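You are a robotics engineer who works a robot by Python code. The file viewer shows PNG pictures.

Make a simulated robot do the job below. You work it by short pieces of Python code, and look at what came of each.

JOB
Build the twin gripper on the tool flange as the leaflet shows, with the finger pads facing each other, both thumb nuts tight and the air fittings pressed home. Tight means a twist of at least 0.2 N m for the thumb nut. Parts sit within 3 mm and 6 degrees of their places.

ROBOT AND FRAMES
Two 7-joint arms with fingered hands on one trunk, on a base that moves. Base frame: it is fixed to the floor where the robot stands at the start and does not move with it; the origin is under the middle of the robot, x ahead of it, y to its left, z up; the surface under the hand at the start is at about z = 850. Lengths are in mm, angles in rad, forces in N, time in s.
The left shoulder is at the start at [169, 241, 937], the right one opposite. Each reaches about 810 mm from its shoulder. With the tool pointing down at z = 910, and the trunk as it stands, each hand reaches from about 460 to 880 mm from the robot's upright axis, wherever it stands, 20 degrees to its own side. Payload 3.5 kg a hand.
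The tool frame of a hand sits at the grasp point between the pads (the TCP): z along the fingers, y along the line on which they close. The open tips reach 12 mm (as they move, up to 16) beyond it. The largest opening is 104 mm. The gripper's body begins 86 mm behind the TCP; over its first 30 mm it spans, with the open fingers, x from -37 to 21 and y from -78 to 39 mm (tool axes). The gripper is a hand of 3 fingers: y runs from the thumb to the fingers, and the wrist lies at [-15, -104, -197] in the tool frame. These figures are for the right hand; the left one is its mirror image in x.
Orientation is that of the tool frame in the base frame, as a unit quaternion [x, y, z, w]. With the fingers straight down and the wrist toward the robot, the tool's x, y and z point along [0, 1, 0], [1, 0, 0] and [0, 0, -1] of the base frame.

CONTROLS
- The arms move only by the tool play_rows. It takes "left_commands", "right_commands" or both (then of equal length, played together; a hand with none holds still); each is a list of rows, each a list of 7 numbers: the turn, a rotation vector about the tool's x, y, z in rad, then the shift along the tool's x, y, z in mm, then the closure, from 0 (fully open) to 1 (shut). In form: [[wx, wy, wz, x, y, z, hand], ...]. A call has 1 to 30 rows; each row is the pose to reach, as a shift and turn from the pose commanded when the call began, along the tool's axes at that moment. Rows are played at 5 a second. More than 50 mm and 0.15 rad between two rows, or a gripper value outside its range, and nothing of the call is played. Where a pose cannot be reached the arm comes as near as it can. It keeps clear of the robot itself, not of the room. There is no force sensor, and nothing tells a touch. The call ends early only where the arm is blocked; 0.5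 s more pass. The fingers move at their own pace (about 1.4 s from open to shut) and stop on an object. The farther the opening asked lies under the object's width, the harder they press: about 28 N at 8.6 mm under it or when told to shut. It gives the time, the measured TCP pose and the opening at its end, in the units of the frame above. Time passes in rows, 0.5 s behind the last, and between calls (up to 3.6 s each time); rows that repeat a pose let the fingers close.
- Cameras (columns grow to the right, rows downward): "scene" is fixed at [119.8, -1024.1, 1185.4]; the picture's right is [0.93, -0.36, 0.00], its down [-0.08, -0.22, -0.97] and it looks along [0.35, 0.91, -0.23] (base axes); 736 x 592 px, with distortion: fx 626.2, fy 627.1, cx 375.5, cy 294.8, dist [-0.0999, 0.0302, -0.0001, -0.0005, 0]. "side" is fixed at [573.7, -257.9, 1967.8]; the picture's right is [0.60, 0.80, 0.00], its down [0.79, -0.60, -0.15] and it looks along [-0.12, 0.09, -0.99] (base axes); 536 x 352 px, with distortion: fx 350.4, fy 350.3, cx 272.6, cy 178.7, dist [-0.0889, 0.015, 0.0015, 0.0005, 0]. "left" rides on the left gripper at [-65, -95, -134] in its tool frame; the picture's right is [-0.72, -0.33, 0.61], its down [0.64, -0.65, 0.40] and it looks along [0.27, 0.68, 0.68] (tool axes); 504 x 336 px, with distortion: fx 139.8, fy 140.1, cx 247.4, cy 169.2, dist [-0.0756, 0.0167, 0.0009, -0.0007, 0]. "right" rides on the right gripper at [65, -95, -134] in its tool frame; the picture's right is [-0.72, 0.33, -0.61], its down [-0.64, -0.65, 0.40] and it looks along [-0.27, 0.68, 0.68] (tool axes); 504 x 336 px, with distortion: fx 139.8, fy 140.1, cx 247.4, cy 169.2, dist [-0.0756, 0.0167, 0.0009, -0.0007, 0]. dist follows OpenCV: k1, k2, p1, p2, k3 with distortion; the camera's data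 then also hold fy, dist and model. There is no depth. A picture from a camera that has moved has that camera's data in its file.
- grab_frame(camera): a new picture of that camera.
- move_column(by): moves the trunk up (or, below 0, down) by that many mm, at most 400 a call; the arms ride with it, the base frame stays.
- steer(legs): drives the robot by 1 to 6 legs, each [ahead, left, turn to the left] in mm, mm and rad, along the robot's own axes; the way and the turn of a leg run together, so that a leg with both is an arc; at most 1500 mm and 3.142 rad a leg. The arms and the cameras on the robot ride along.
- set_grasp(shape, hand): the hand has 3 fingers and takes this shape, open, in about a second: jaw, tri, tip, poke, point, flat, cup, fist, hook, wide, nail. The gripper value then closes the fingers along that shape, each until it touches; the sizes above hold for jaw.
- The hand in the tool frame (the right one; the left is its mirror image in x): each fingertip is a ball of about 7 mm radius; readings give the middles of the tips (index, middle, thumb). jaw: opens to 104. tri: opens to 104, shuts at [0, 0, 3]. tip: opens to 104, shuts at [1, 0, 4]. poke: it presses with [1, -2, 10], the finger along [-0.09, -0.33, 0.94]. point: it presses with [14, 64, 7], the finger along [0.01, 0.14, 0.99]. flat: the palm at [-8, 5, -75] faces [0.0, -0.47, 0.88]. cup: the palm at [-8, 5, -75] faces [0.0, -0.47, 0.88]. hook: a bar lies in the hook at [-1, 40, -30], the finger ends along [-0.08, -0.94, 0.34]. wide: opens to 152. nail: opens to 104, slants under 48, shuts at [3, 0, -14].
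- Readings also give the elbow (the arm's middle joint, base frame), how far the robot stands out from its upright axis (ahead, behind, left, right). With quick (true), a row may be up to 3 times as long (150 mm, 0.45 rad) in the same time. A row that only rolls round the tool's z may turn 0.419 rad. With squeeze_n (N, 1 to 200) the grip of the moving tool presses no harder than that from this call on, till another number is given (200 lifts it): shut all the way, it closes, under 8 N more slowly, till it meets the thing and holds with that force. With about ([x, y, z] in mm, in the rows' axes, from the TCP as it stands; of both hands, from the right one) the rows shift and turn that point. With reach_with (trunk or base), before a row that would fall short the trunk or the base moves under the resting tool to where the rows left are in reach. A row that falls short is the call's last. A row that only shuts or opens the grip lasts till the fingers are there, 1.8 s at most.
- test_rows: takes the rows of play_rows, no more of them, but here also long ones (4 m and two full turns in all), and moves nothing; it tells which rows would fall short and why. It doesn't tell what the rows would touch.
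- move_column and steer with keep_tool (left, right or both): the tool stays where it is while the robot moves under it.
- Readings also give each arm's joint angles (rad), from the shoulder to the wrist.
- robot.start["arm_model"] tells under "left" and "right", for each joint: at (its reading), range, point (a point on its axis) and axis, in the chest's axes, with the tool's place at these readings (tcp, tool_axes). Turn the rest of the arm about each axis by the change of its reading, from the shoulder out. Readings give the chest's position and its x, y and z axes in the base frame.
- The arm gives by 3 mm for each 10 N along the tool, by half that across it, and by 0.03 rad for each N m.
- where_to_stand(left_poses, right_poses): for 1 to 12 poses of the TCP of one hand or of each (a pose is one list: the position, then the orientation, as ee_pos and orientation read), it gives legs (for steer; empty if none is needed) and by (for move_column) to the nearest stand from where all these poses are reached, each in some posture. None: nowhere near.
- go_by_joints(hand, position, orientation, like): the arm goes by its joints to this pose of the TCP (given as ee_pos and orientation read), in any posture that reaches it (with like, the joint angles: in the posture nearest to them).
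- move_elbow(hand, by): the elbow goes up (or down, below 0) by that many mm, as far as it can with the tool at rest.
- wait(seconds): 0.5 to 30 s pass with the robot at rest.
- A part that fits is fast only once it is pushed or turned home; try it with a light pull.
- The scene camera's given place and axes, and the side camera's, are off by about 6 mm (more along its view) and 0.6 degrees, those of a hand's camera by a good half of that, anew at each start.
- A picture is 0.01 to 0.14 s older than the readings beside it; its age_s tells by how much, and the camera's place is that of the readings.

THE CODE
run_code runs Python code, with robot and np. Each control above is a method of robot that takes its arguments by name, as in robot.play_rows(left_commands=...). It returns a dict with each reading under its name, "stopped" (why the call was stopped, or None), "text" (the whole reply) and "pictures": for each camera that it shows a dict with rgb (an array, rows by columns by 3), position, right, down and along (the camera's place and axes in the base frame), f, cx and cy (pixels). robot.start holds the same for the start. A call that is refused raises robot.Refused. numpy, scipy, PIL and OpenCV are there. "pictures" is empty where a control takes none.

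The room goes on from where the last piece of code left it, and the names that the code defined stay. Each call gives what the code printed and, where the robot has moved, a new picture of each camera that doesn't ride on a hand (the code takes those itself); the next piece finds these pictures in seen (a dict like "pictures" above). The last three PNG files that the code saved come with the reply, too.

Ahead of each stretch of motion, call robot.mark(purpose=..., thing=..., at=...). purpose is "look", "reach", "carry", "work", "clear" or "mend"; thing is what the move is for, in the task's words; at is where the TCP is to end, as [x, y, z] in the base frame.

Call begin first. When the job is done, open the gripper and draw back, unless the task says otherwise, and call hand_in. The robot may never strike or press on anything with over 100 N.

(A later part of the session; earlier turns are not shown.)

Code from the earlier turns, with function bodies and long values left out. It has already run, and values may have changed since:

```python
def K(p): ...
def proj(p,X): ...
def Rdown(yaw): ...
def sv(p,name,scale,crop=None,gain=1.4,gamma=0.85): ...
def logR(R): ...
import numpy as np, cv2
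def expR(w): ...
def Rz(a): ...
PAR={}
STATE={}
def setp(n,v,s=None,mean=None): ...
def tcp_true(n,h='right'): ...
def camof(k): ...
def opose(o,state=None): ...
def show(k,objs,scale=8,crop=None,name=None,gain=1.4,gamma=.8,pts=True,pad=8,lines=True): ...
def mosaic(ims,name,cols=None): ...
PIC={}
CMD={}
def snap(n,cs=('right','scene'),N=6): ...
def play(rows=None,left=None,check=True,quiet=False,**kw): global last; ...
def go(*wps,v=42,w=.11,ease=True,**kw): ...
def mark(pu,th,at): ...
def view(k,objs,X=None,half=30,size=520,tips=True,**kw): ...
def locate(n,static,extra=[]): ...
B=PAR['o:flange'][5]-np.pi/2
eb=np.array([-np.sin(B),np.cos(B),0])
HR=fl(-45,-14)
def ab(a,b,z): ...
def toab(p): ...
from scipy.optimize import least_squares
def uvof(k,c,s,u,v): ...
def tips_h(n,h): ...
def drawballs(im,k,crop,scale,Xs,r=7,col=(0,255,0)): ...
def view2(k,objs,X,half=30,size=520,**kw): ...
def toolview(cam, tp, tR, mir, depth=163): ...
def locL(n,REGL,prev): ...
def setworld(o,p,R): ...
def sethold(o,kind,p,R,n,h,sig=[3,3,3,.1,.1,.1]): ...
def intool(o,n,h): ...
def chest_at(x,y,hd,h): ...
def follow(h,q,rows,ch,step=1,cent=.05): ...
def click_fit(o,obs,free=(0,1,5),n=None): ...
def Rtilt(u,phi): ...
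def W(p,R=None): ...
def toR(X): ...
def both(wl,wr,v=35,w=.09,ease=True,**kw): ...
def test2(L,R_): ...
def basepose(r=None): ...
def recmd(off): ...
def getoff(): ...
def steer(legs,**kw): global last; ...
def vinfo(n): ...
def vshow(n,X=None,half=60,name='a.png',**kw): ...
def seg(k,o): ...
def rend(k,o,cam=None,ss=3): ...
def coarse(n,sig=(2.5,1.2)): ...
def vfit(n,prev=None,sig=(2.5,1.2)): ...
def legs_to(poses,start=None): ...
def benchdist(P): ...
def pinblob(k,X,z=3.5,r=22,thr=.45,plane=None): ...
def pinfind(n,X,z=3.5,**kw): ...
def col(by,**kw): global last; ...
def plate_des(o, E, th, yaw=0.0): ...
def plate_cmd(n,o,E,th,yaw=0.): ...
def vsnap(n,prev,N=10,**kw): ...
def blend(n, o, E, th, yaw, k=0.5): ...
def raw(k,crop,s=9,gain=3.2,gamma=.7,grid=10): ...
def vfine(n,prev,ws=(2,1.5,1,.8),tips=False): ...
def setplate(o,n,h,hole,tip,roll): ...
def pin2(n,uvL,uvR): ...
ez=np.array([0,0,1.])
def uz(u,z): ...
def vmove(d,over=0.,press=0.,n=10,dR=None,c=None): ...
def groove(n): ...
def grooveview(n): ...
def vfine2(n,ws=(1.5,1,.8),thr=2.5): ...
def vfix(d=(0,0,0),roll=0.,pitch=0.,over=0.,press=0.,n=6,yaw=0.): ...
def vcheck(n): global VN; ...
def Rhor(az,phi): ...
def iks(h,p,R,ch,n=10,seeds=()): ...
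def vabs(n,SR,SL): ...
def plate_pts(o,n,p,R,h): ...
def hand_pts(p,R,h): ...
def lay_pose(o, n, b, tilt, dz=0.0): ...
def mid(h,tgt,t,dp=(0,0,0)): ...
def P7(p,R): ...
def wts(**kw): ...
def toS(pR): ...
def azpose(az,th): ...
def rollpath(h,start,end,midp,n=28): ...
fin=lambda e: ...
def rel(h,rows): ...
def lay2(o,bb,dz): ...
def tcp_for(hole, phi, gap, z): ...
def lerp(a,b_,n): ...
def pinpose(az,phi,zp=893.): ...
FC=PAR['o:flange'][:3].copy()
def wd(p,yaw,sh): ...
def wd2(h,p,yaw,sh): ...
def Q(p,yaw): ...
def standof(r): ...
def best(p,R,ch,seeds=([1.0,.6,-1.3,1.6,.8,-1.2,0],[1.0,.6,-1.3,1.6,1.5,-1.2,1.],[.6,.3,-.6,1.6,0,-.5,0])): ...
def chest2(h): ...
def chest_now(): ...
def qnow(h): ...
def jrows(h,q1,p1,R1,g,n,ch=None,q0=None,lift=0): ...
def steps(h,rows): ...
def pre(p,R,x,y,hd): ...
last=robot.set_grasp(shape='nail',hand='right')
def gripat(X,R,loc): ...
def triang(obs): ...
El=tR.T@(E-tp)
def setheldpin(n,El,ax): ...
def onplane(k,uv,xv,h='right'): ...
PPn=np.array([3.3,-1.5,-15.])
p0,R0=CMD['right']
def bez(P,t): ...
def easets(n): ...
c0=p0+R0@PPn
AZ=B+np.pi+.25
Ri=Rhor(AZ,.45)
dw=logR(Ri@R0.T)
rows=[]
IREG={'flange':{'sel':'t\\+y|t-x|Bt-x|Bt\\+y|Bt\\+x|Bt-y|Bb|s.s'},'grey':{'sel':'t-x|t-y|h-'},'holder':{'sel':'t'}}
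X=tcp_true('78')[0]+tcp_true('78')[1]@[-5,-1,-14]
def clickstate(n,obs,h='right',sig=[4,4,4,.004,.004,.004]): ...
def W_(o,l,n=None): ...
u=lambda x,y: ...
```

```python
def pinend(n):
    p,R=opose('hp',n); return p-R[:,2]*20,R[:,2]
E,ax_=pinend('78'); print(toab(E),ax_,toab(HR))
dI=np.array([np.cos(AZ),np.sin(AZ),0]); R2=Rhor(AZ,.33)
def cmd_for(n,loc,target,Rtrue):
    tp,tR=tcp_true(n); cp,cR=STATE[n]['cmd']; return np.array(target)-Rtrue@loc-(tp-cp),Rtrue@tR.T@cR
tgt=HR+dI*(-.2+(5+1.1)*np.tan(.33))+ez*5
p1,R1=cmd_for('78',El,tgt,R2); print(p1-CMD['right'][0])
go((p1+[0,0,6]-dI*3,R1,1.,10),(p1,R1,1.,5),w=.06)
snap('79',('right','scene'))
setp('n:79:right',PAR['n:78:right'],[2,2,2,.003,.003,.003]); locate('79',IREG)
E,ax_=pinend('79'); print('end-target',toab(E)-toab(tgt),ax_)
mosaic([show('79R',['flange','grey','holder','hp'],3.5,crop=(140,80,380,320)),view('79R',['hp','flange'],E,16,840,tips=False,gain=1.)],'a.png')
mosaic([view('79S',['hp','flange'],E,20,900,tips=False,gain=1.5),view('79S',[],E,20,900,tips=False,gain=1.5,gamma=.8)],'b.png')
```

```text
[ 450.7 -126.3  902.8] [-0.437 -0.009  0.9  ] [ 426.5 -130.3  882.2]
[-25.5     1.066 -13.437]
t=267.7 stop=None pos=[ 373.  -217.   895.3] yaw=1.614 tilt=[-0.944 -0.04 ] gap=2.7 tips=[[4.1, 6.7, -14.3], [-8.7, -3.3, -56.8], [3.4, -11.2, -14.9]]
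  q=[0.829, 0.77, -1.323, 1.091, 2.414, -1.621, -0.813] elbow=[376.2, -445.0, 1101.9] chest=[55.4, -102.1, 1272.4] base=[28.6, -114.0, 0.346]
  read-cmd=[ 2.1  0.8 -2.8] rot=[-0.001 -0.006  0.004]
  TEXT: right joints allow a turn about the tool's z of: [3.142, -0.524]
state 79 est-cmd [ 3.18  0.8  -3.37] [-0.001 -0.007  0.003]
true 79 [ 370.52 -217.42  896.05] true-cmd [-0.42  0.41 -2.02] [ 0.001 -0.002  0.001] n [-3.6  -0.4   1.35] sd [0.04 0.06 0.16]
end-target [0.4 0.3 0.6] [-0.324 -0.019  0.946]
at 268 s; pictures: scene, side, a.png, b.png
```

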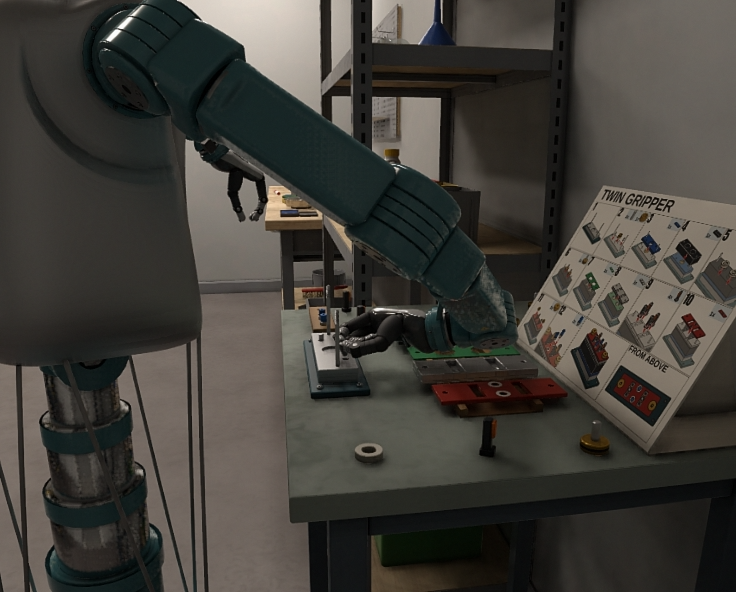

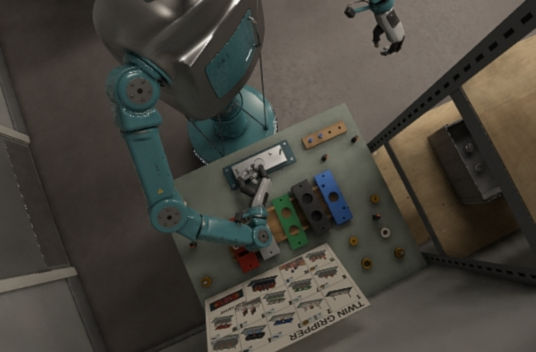

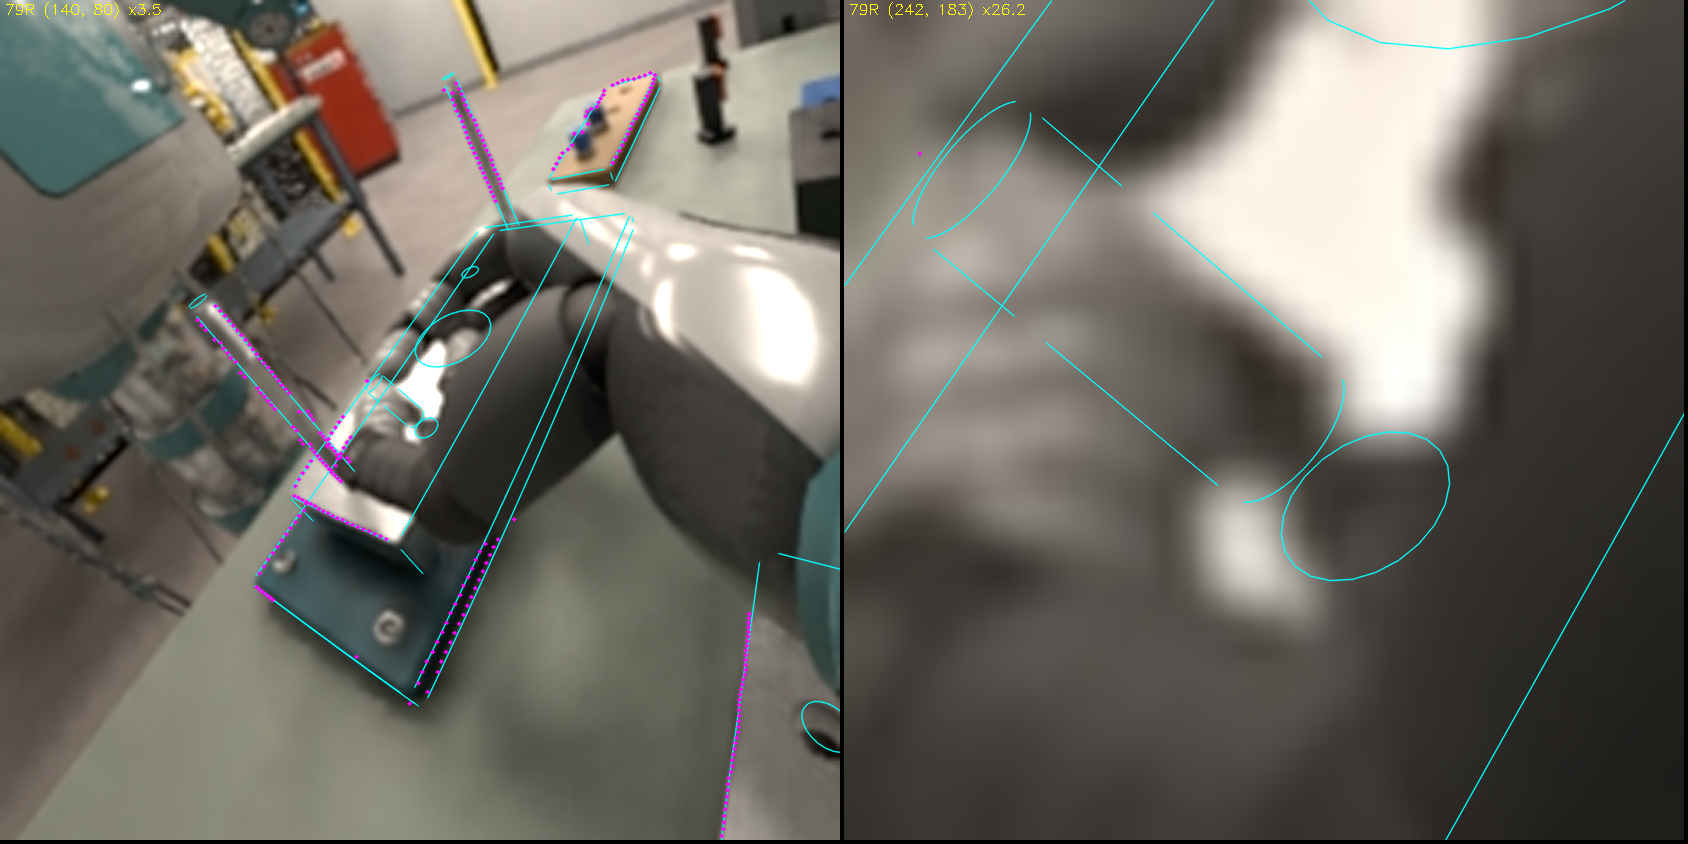

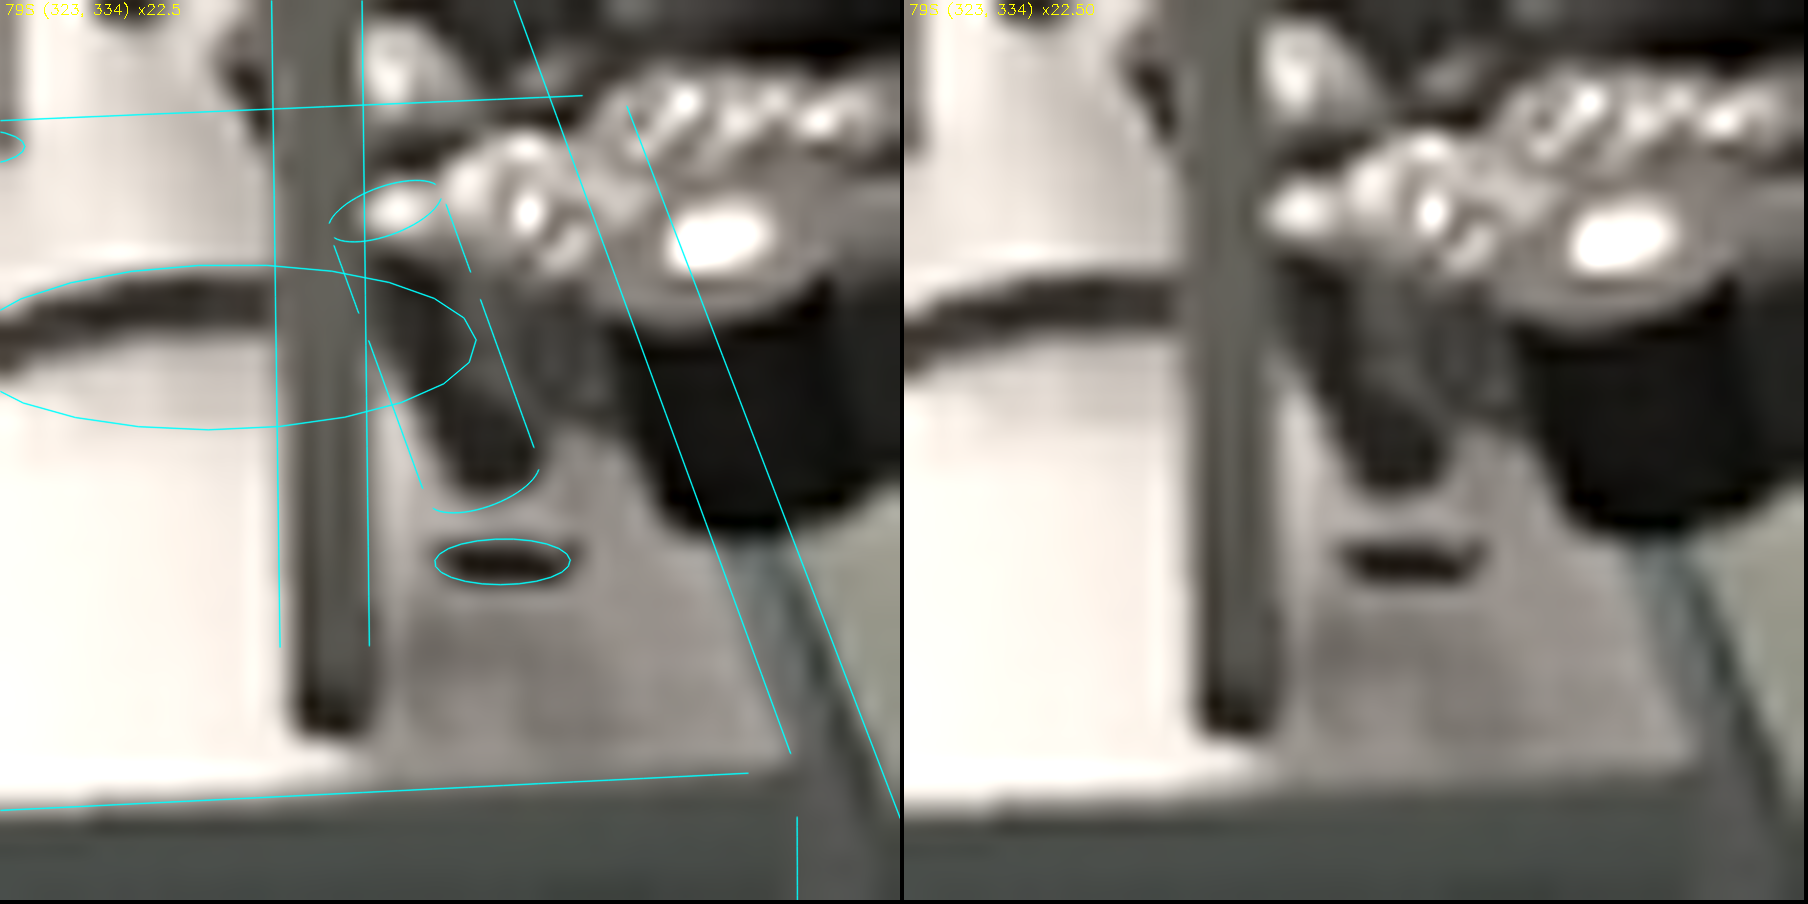

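```python
p0,R1=CMD['right']; cor=tgt-E+dI*.3-ez*.5
dv=-dI*np.tan(.33)-ez
mark('carry','dowel pin',HR+[0,0,8])
play([(p0+cor+dv*s,R1,1.) for s in (2,4.5,6.5,8)])
snap('80',('right','scene'))
setp('n:80:right',PAR['n:79:right'],[2,2,2,.003,.003,.003]); locate('80',IREG)
E,ax_=pinend('80'); print('end-HR',toab(E)-toab(HR),ax_)
mosaic([view('80R',['hp','flange'],E,16,640,tips=False,gain=1.),view('80R',[],E,16,640,tips=False,gain=1.2)],'a.png')
mosaic([view('80S',['hp','flange'],E,20,900,tips=False,gain=1.5),view('80S',[],E,20,900,tips=False,gain=2.2,gamma=.8)],'b.png')
```

```text
t=268.8 stop=None pos=[ 374.7 -217.9  888.1] yaw=1.612 tilt=[-0.944 -0.037] gap=2.6 tips=[[4.1, 6.7, -14.3], [-8.7, -3.3, -56.8], [3.4, -11.2, -14.9]]
  q=[0.824, 0.745, -1.323, 1.042, 2.407, -1.635, -0.838] elbow=[377.9, -437.8, 1096.5] chest=[55.2, -101.9, 1272.5] base=[28.6, -114.0, 0.346]
  read-cmd=[ 1.8  0.  -0.8] rot=[ 0.002 -0.007  0.002]
  TEXT: right joints allow a turn about the tool's z of: [3.142, -0.349]
state 80 est-cmd [ 2.32 -0.22 -1.72] [ 0.002 -0.009  0.004]
true 80 [ 371.77 -217.57  888.23] true-cmd [-1.17  0.33 -0.72] [ 0.004 -0.003  0.001] n [-3.48  0.55  1.  ] sd [0.05 0.06 0.16]
end-HR [-0.1 -0.1 -2.1] [-0.325 -0.022  0.945]
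at 269 s; pictures: scene, side, a.png, b.png
```

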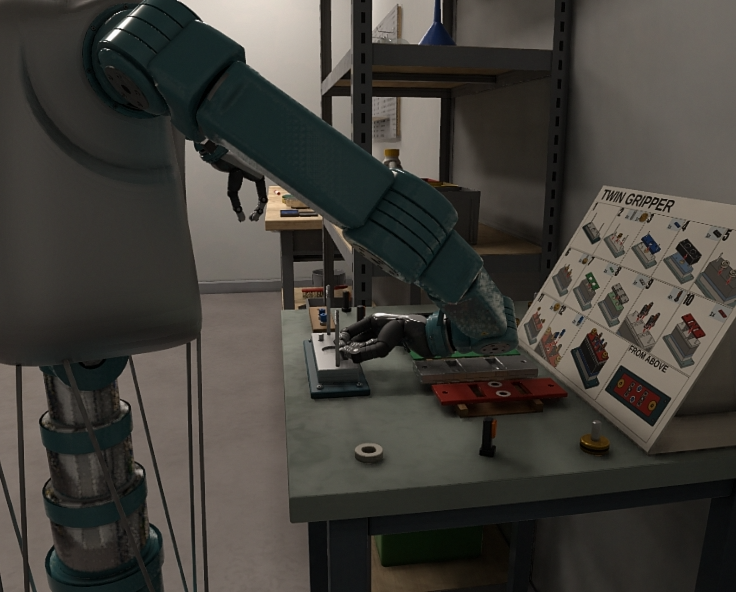

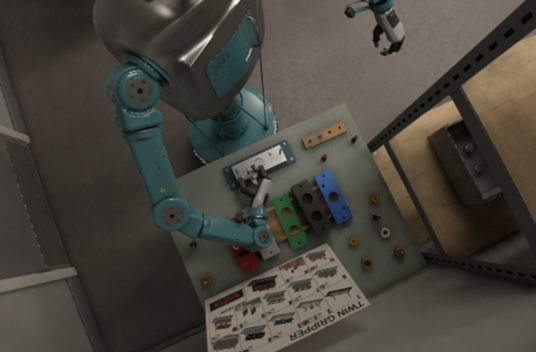

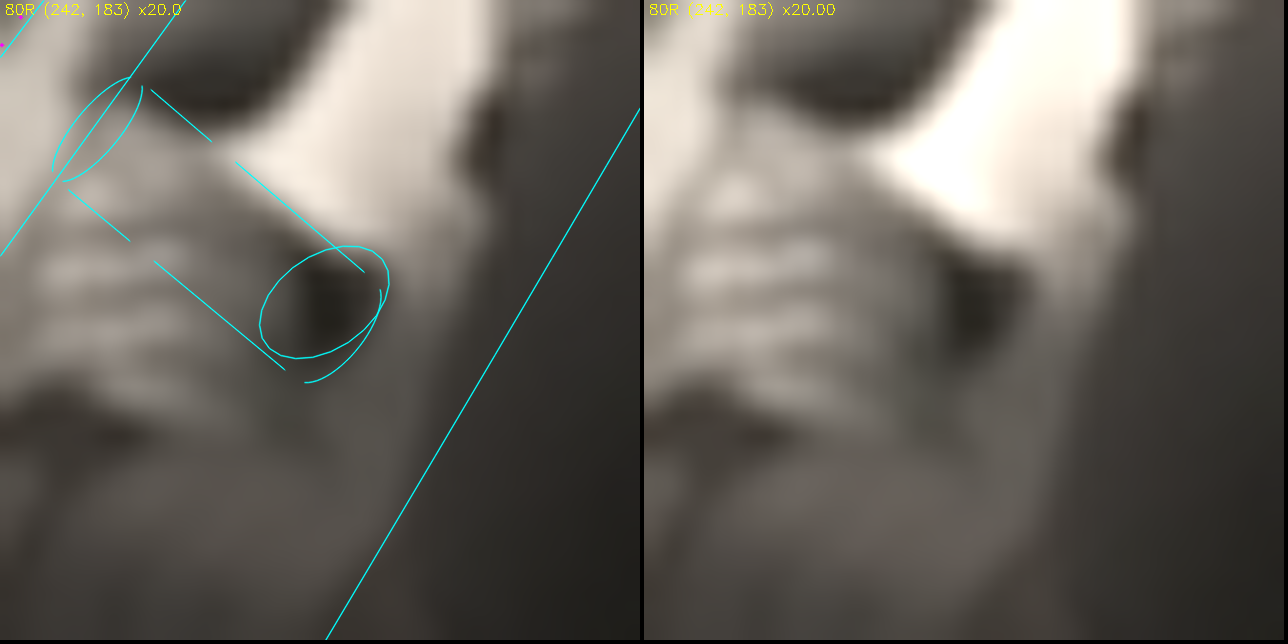

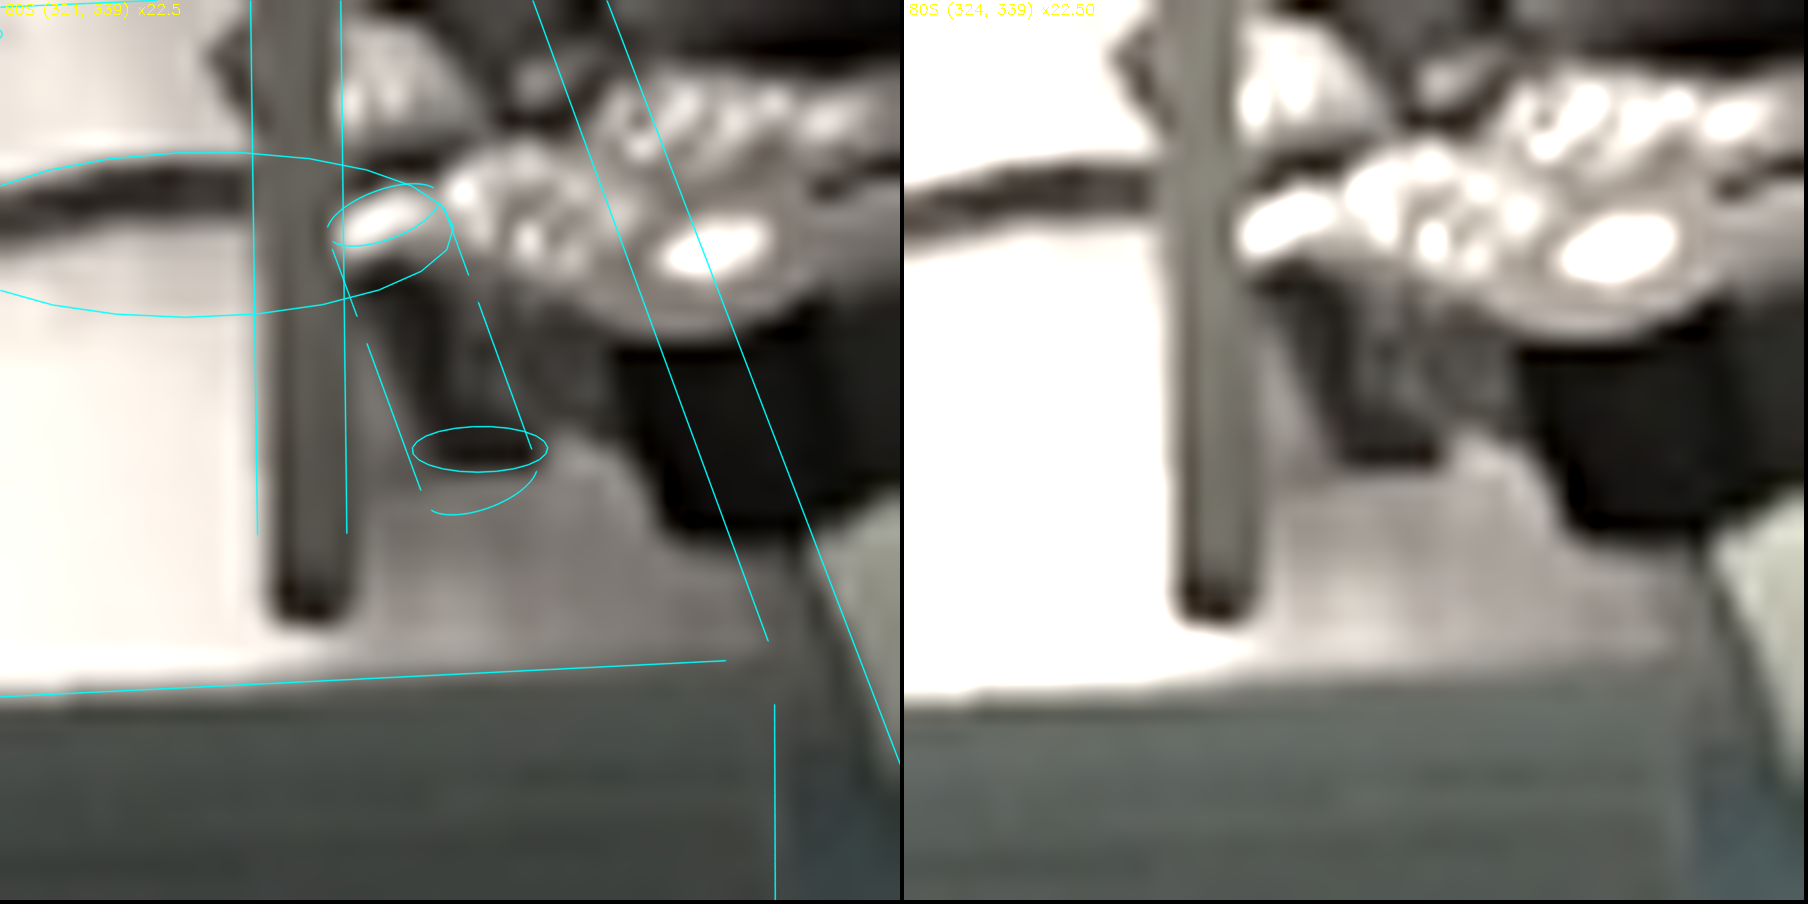

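```python
p0,R1=CMD['right']
play([(p0+dv*1.5,R1,1.),(p0+dv*1.5-dI*1.5,R1,1.),(p0+dv*1.5-dI*3.5,R1,1.)])
snap('81',('right','scene'))
setp('n:81:right',PAR['n:80:right'],[2,2,2,.003,.003,.003]); locate('81',IREG)
E,ax_=pinend('81'); print('end-HR',toab(E)-toab(HR),ax_)
mosaic([view('81R',['hp','flange'],HR,16,640,tips=False,gain=1.),view('81R',[],HR,16,640,tips=False,gain=1.2)],'a.png')
mosaic([view('81S',['hp','flange'],HR,20,900,tips=False,gain=1.5),view('81S',[],HR,20,900,tips=False,gain=2.2,gamma=.8)],'b.png')
```

```text
t=269.8 stop=None pos=[ 378.8 -218.9  886.3] yaw=1.618 tilt=[-0.942 -0.04 ] gap=2.6 tips=[[4.1, 6.7, -14.3], [-8.7, -3.3, -56.8], [3.4, -11.2, -14.9]]
  q=[0.829, 0.73, -1.319, 1.009, 2.403, -1.653, -0.852] elbow=[379.1, -431.3, 1096.4] chest=[55.5, -101.9, 1271.6] base=[28.7, -114.0, 0.346]
  read-cmd=[ 1.9 -1.1 -1.1] rot=[ 0.009 -0.013  0.007]
  TEXT: right joints allow a turn about the tool's z of: [3.142, -0.349]
state 81 est-cmd [ 2.21 -0.21 -1.57] [ 0.008 -0.013  0.006]
true 81 [ 375.6  -216.82  886.64] true-cmd [-1.35  0.94 -0.81] [ 0.011 -0.008  0.002] n [-3.56  1.15  0.76] sd [0.06 0.06 0.16]
end-HR [ 3.5  1.5 -3.7] [-0.329 -0.029  0.944]
at 270 s; pictures: scene, side, a.png, b.png
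```

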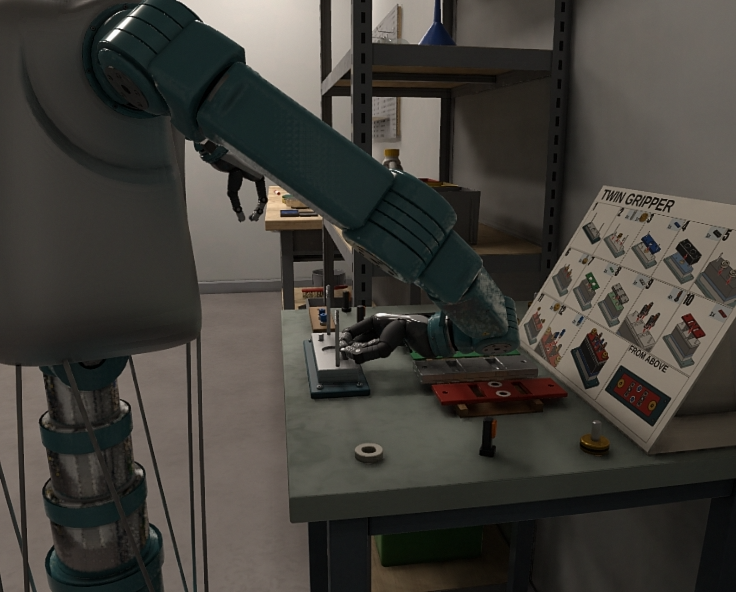

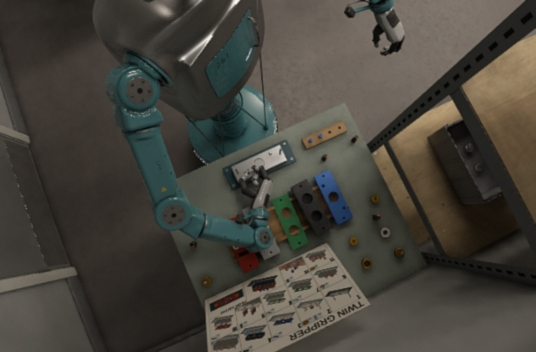

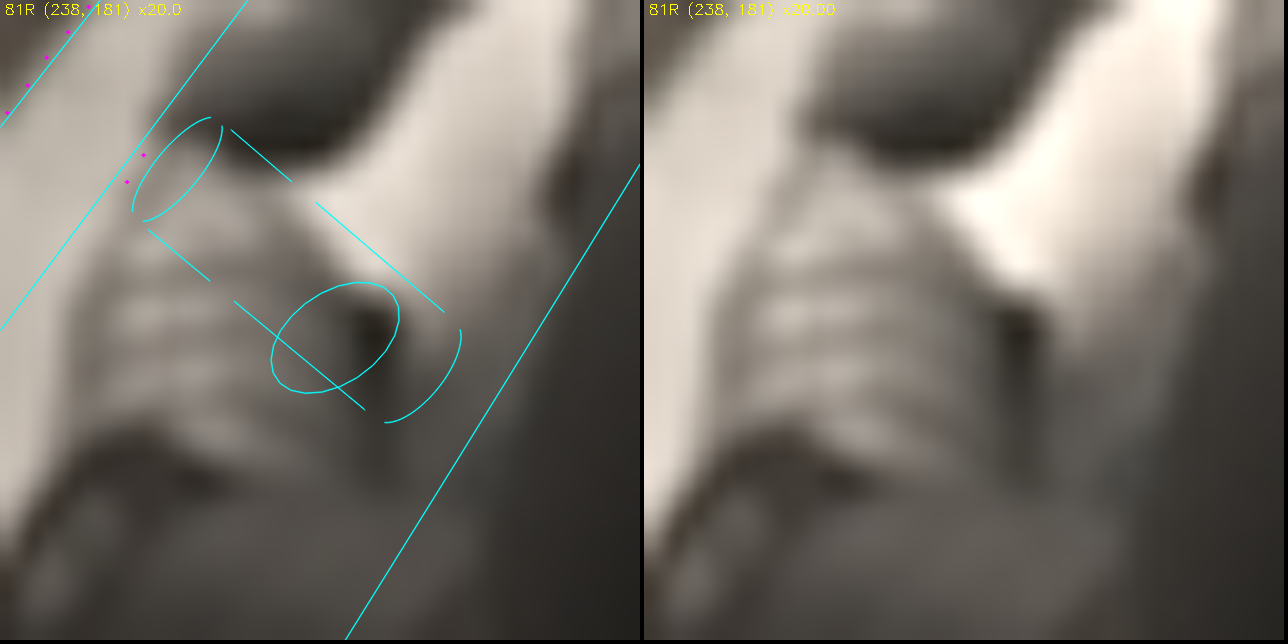

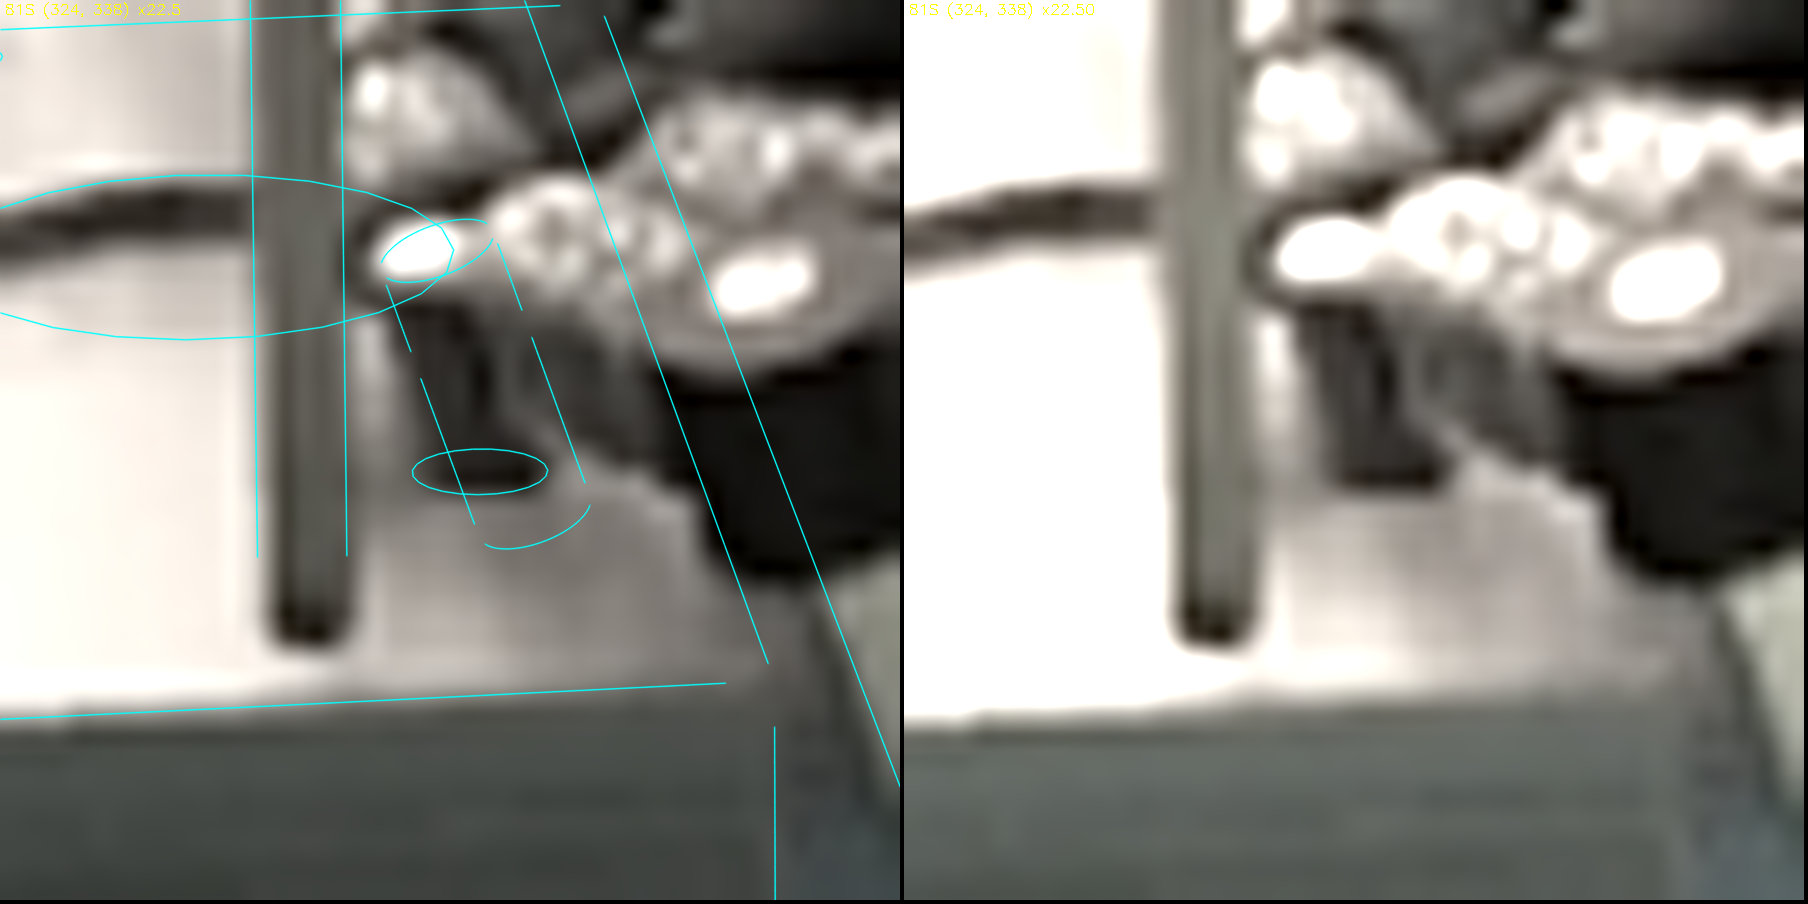

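```python
p0,R1=CMD['right']; p1=p0-dI*2-eb*1.2
play([(p1,R1,1.)],quiet=True)
mark('clear','dowel pin',p1)
play([(p1,R1,.86)],check=False)
snap('82',('right','scene'))
setp('n:82:right',PAR['n:81:right'],[2,2,2,.003,.003,.003]); locate('82',IREG)
mosaic([view('82R',['flange'],HR,16,640,tips=False,gain=1.),view('82S',[],HR,24,640,tips=False,gain=1.8,gamma=.8)],'a.png')
```

```text
t=271.8 stop=None pos=[ 384.2 -219.8  887.4] yaw=1.606 tilt=[-0.945 -0.029] gap=14.6 tips=[[3.2, 15.0, -12.9], [-8.4, -4.5, -45.1], [3.4, -14.8, -15.3]]
  q=[0.831, 0.728, -1.314, 0.984, 2.409, -1.665, -0.855] elbow=[380.7, -430.0, 1098.1] chest=[56.0, -102.9, 1272.1] base=[28.7, -114.1, 0.346]
  read-cmd=[ 5.5 -0.9 -0. ] rot=[ 0.007 -0.004 -0.004]
  TEXT: right joints allow a turn about the tool's z of: [3.142, -0.349]
state 82 est-cmd [ 5.84 -0.58 -1.01] [ 0.007 -0.007 -0.006]
true 82 [ 380.53 -219.23  886.93] true-cmd [ 1.85 -0.36 -0.52] [ 0.009 -0.007 -0.009] n [-4.    0.22  0.49] sd [0.05 0.07 0.14]
at 272 s; pictures: scene, side, a.png
```

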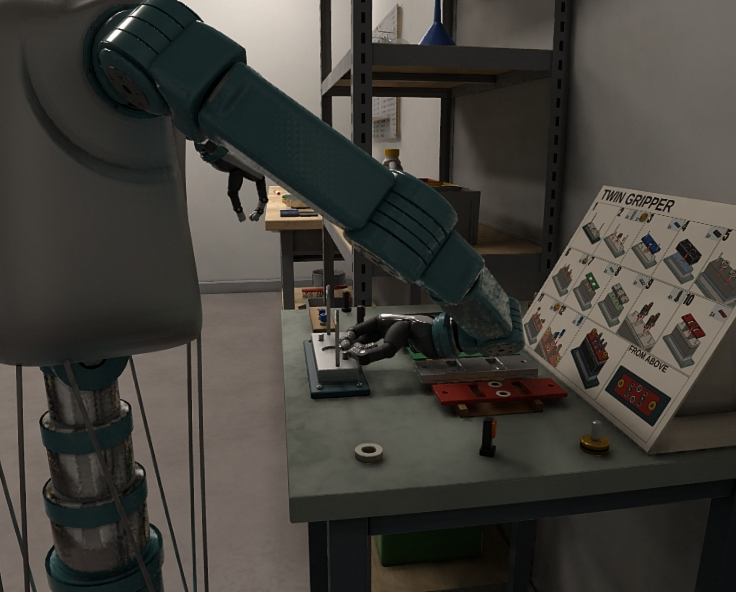

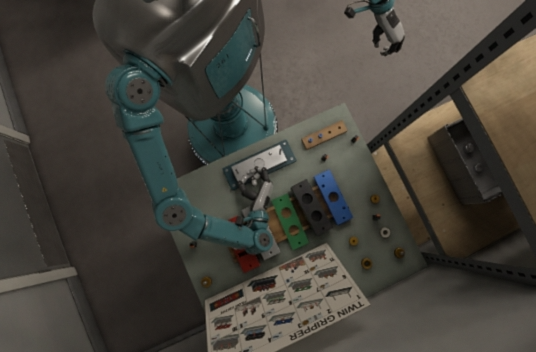

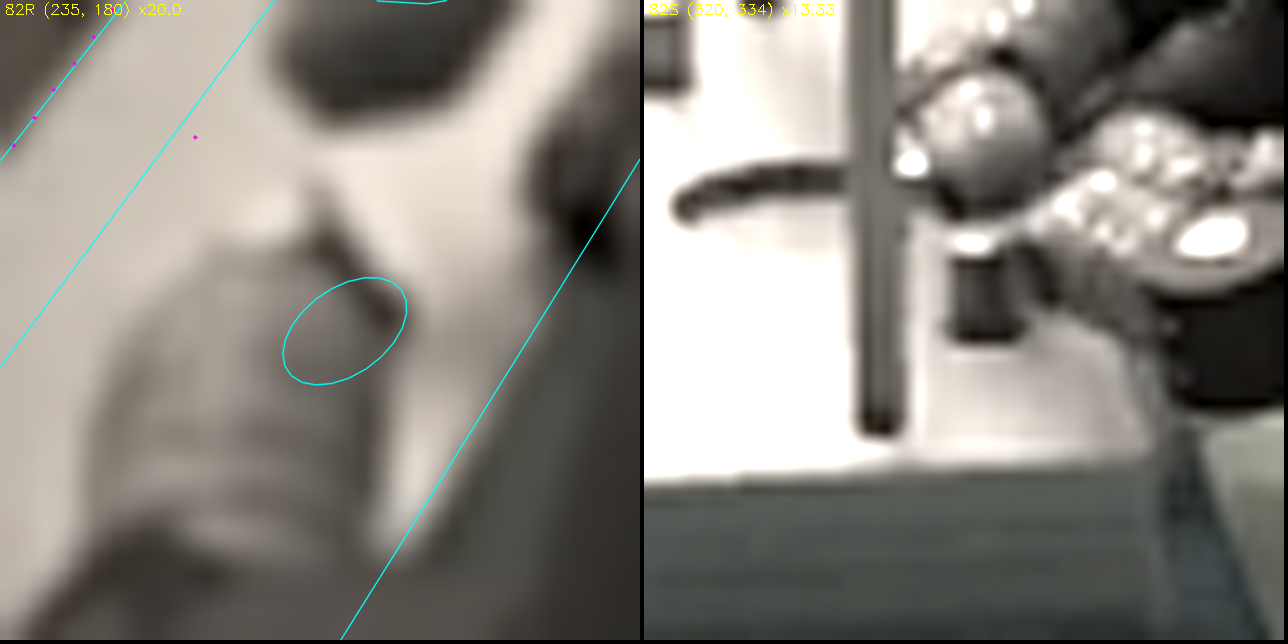

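```python
p0,R0=CMD['right']; c0=p0+R0@PPn
Rend=Rdown(1.0); cend=ab(500,-270,1010); dw=logR(Rend@R0.T); rows=[]
for t in easets(13):
    R=expR(dw*max(0,(t-.1)/.9))@R0; c=bez([c0,c0+[8,0,70],ab(480,-170,1000),cend],t); rows.append((c-R@PPn,R,.86))
print(steps('right',rows)); mark('clear','dowel pin',rows[-1][0])
play(rows,squeeze_n=200)
bx,by,bh=last['robot x, y, heading']
for h in ('right','left'):
  for z in (890,1000):
    o=[]
    for d in (330,350,370,390,410):
        p=np.array([bx,by,0])+Rz(bh)@[d,0,z]; r=wts(**{h+'_poses':[Q(p,bh)]}); o.append((d,r if isinstance(r,str) else (len(r['legs']) if r['legs'] is not None else None,r['by'])))
    print(h,z,o)
snap('83',('right','scene','side'))
mosaic([view('83S',['flange'],FC,60,900,tips=False,gain=1.5),show('83D',['flange','grey','red','green','black'],5,crop=(180,130,360,290))],'a.png')
```

```text
(np.float64(24.27225013397302), np.float64(0.12665537675346494))
t=274.8 stop=None pos=[ 435.4 -370.4  993.6] yaw=0.999 tilt=[ 0.005 -0.004] gap=14.6 tips=[[3.2, 15.0, -12.9], [-9.3, -3.6, -47.2], [3.4, -14.8, -15.3]]
  q=[0.853, 1.948, -1.309, 2.307, 1.754, -0.407, -0.471] elbow=[205.2, -612.9, 1340.5] chest=[56.0, -100.2, 1274.3] base=[28.7, -114.0, 0.346]
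  read-cmd=[ 0.7  0.3 -1.4] rot=[-0.004 -0.005 -0.001]
  TEXT: right joints allow a turn about the tool's z of: [0.0, -3.316]
right 890 [(330, (0, 0.0)), (350, (0, 0.0)), (370, (0, 0.0)), (390, (0, 0.0)), (410, (0, 0.0))]
right 1000 [(330, (0, 0.0)), (350, (0, 0.0)), (370, (0, 0.0)), (390, (0, 0.0)), (410, (0, 0.0))]
left 890 [(330, (0, 0.0)), (350, (0, 0.0)), (370, (0, 0.0)), (390, (0, 0.0)), (410, (0, 0.0))]
left 1000 [(330, (0, 0.0)), (350, (0, 0.0)), (370, (0, 0.0)), (390, (0, 0.0)), (410, (0, 0.0))]
state 83 est-cmd [ 1.29 -0.02 -1.37] [-0.003 -0.005 -0.001]
at 275 s; pictures: scene, side, a.png
```

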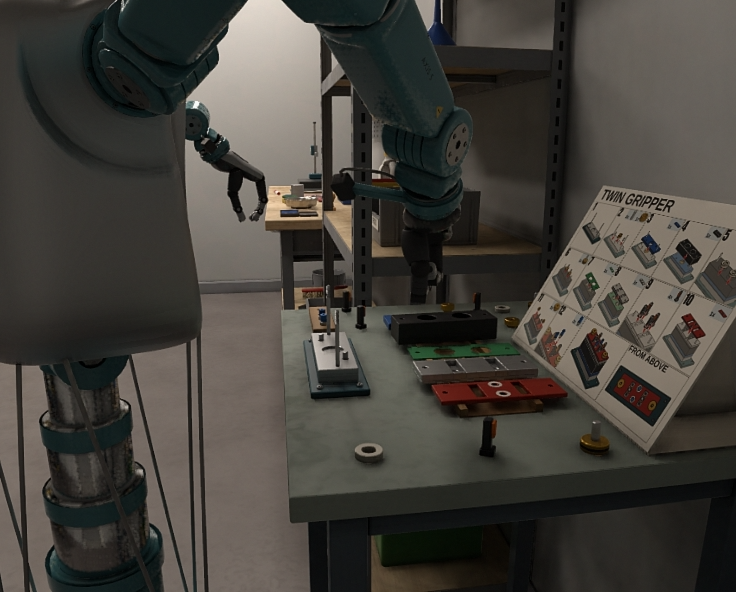

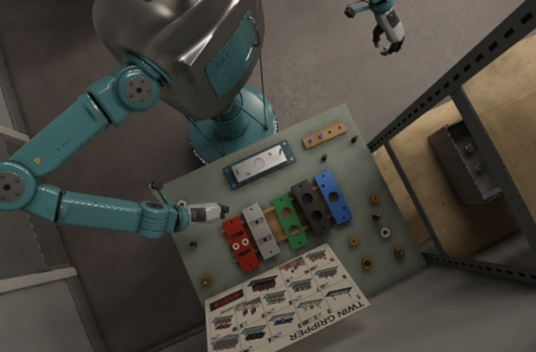

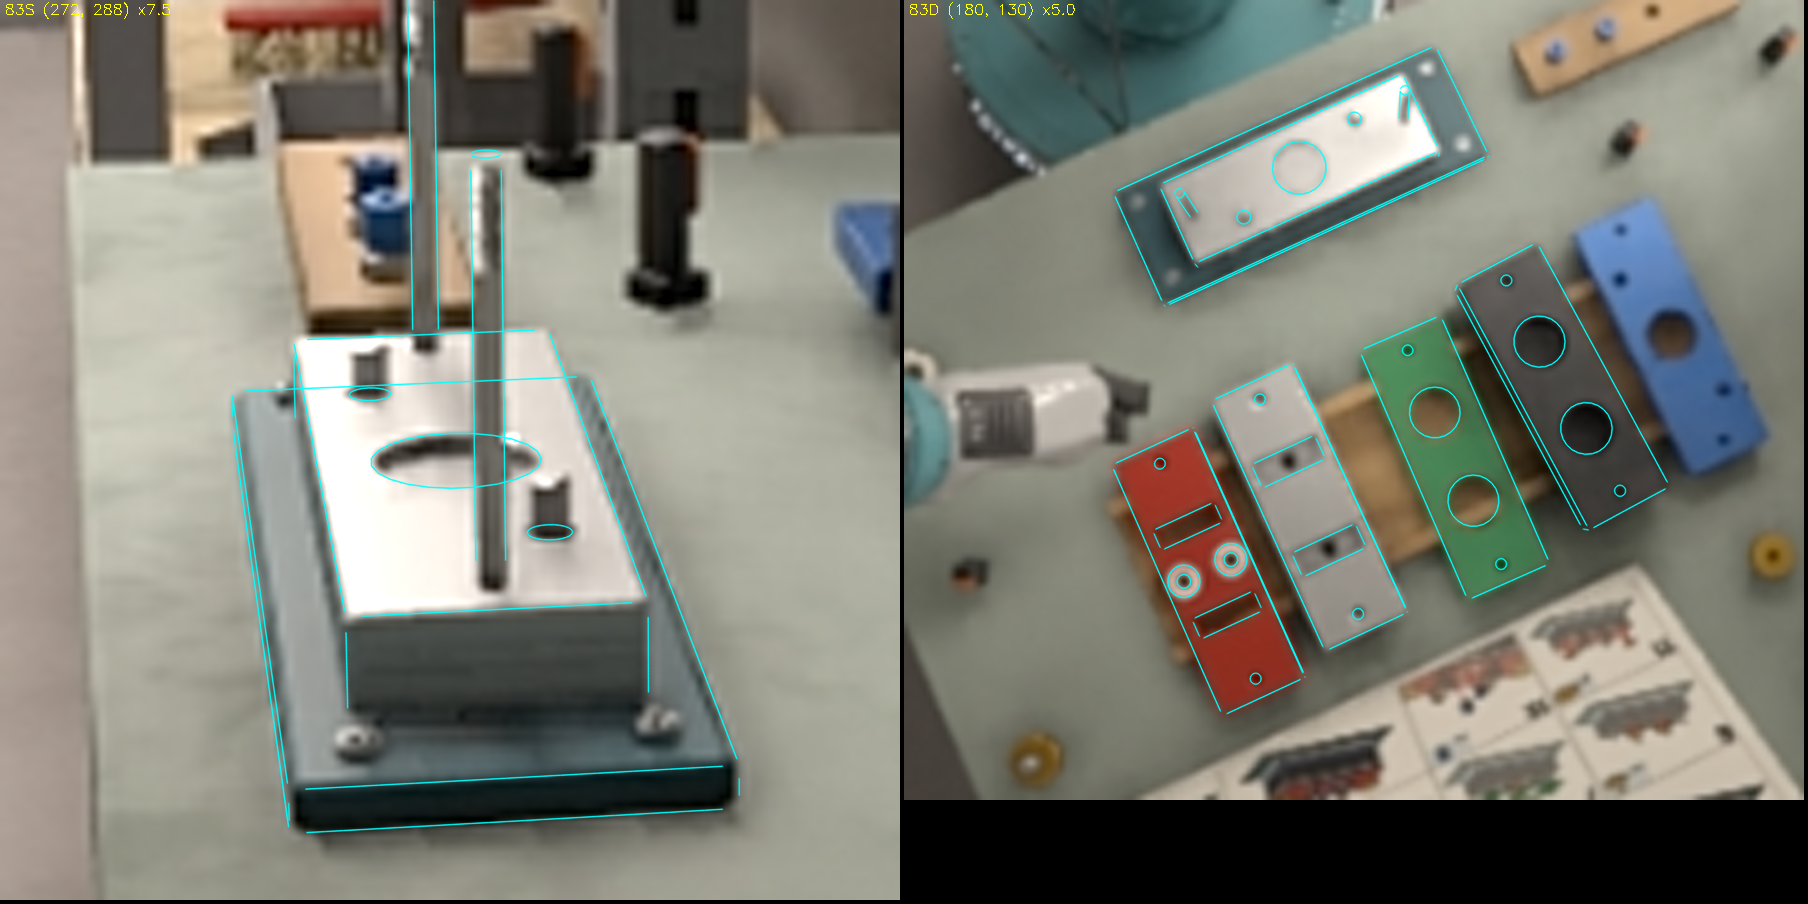

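```python
for h in ('right','left'):
  for z in (890,1000):
    o=[]
    for d in (270,290,310,330,350):
        p=np.array([bx,by,0])+Rz(bh)@[d,0,z]; r=wts(**{h+'_poses':[Q(p,bh)]})
        t=robot.test_rows(**{h+'_commands':rel(h,[(np.array([bx,by,0])+Rz(bh)@[450,-100 if h=='right' else 100,1000],Rdown(bh),.5),(p,Rdown(bh),.5)])})['text'].split('\n')[0][:70]
        o.append((d,(len(r['legs']) if r['legs'] is not None else None,r['by']),t))
    print(h,z,o)
```

```text
right 890 [(270, (0, 100.0), 'right hand would fall short: row 2 (row 2: the arm would meet the robo'), (290, (0, 100.0), 'right hand would fall short: row 2 (row 2: the arm would meet the robo'), (310, (0, 100.0), 'right hand would fall short: row 2 (row 2: the arm would meet the robo'), (330, (0, 0.0), 'every row is in reach'), (350, (0, 0.0), 'every row is in reach')]
right 1000 [(270, (1, 0.0), 'right hand would fall short: row 2 (row 2: the arm would meet the robo'), (290, (1, 0.0), 'right hand would fall short: row 2 (row 2: the arm would meet the robo'), (310, (0, -100.0), 'right hand would fall short: row 2 (row 2: the arm would meet the robo'), (330, (0, 0.0), 'every row is in reach'), (350, (0, 0.0), 'every row is in reach')]
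left 890 [(270, (0, 100.0), 'left hand would fall short: row 2 (row 2: the arm would meet the robot'), (290, (0, 100.0), 'left hand would fall short: row 2 (row 2: the arm would meet the robot'), (310, (0, 100.0), 'left hand would fall short: row 2 (row 2: the arm would meet the robot'), (330, (0, 0.0), 'every row is in reach'), (350, (0, 0.0), 'every row is in reach')]
left 1000 [(270, (1, 0.0), 'left hand would fall short: row 2 (row 2: the arm would meet the robot'), (290, (1, 0.0), 'left hand would fall short: row 2 (row 2: the arm would meet the robot'), (310, (0, -100.0), 'left hand would fall short: row 2 (row 2: the arm would meet the robot'), (330, (0, 0.0), 'every row is in reach'), (350, (0, 0.0), 'every row is in reach')]
at 275 s; pictures: scene, side
```

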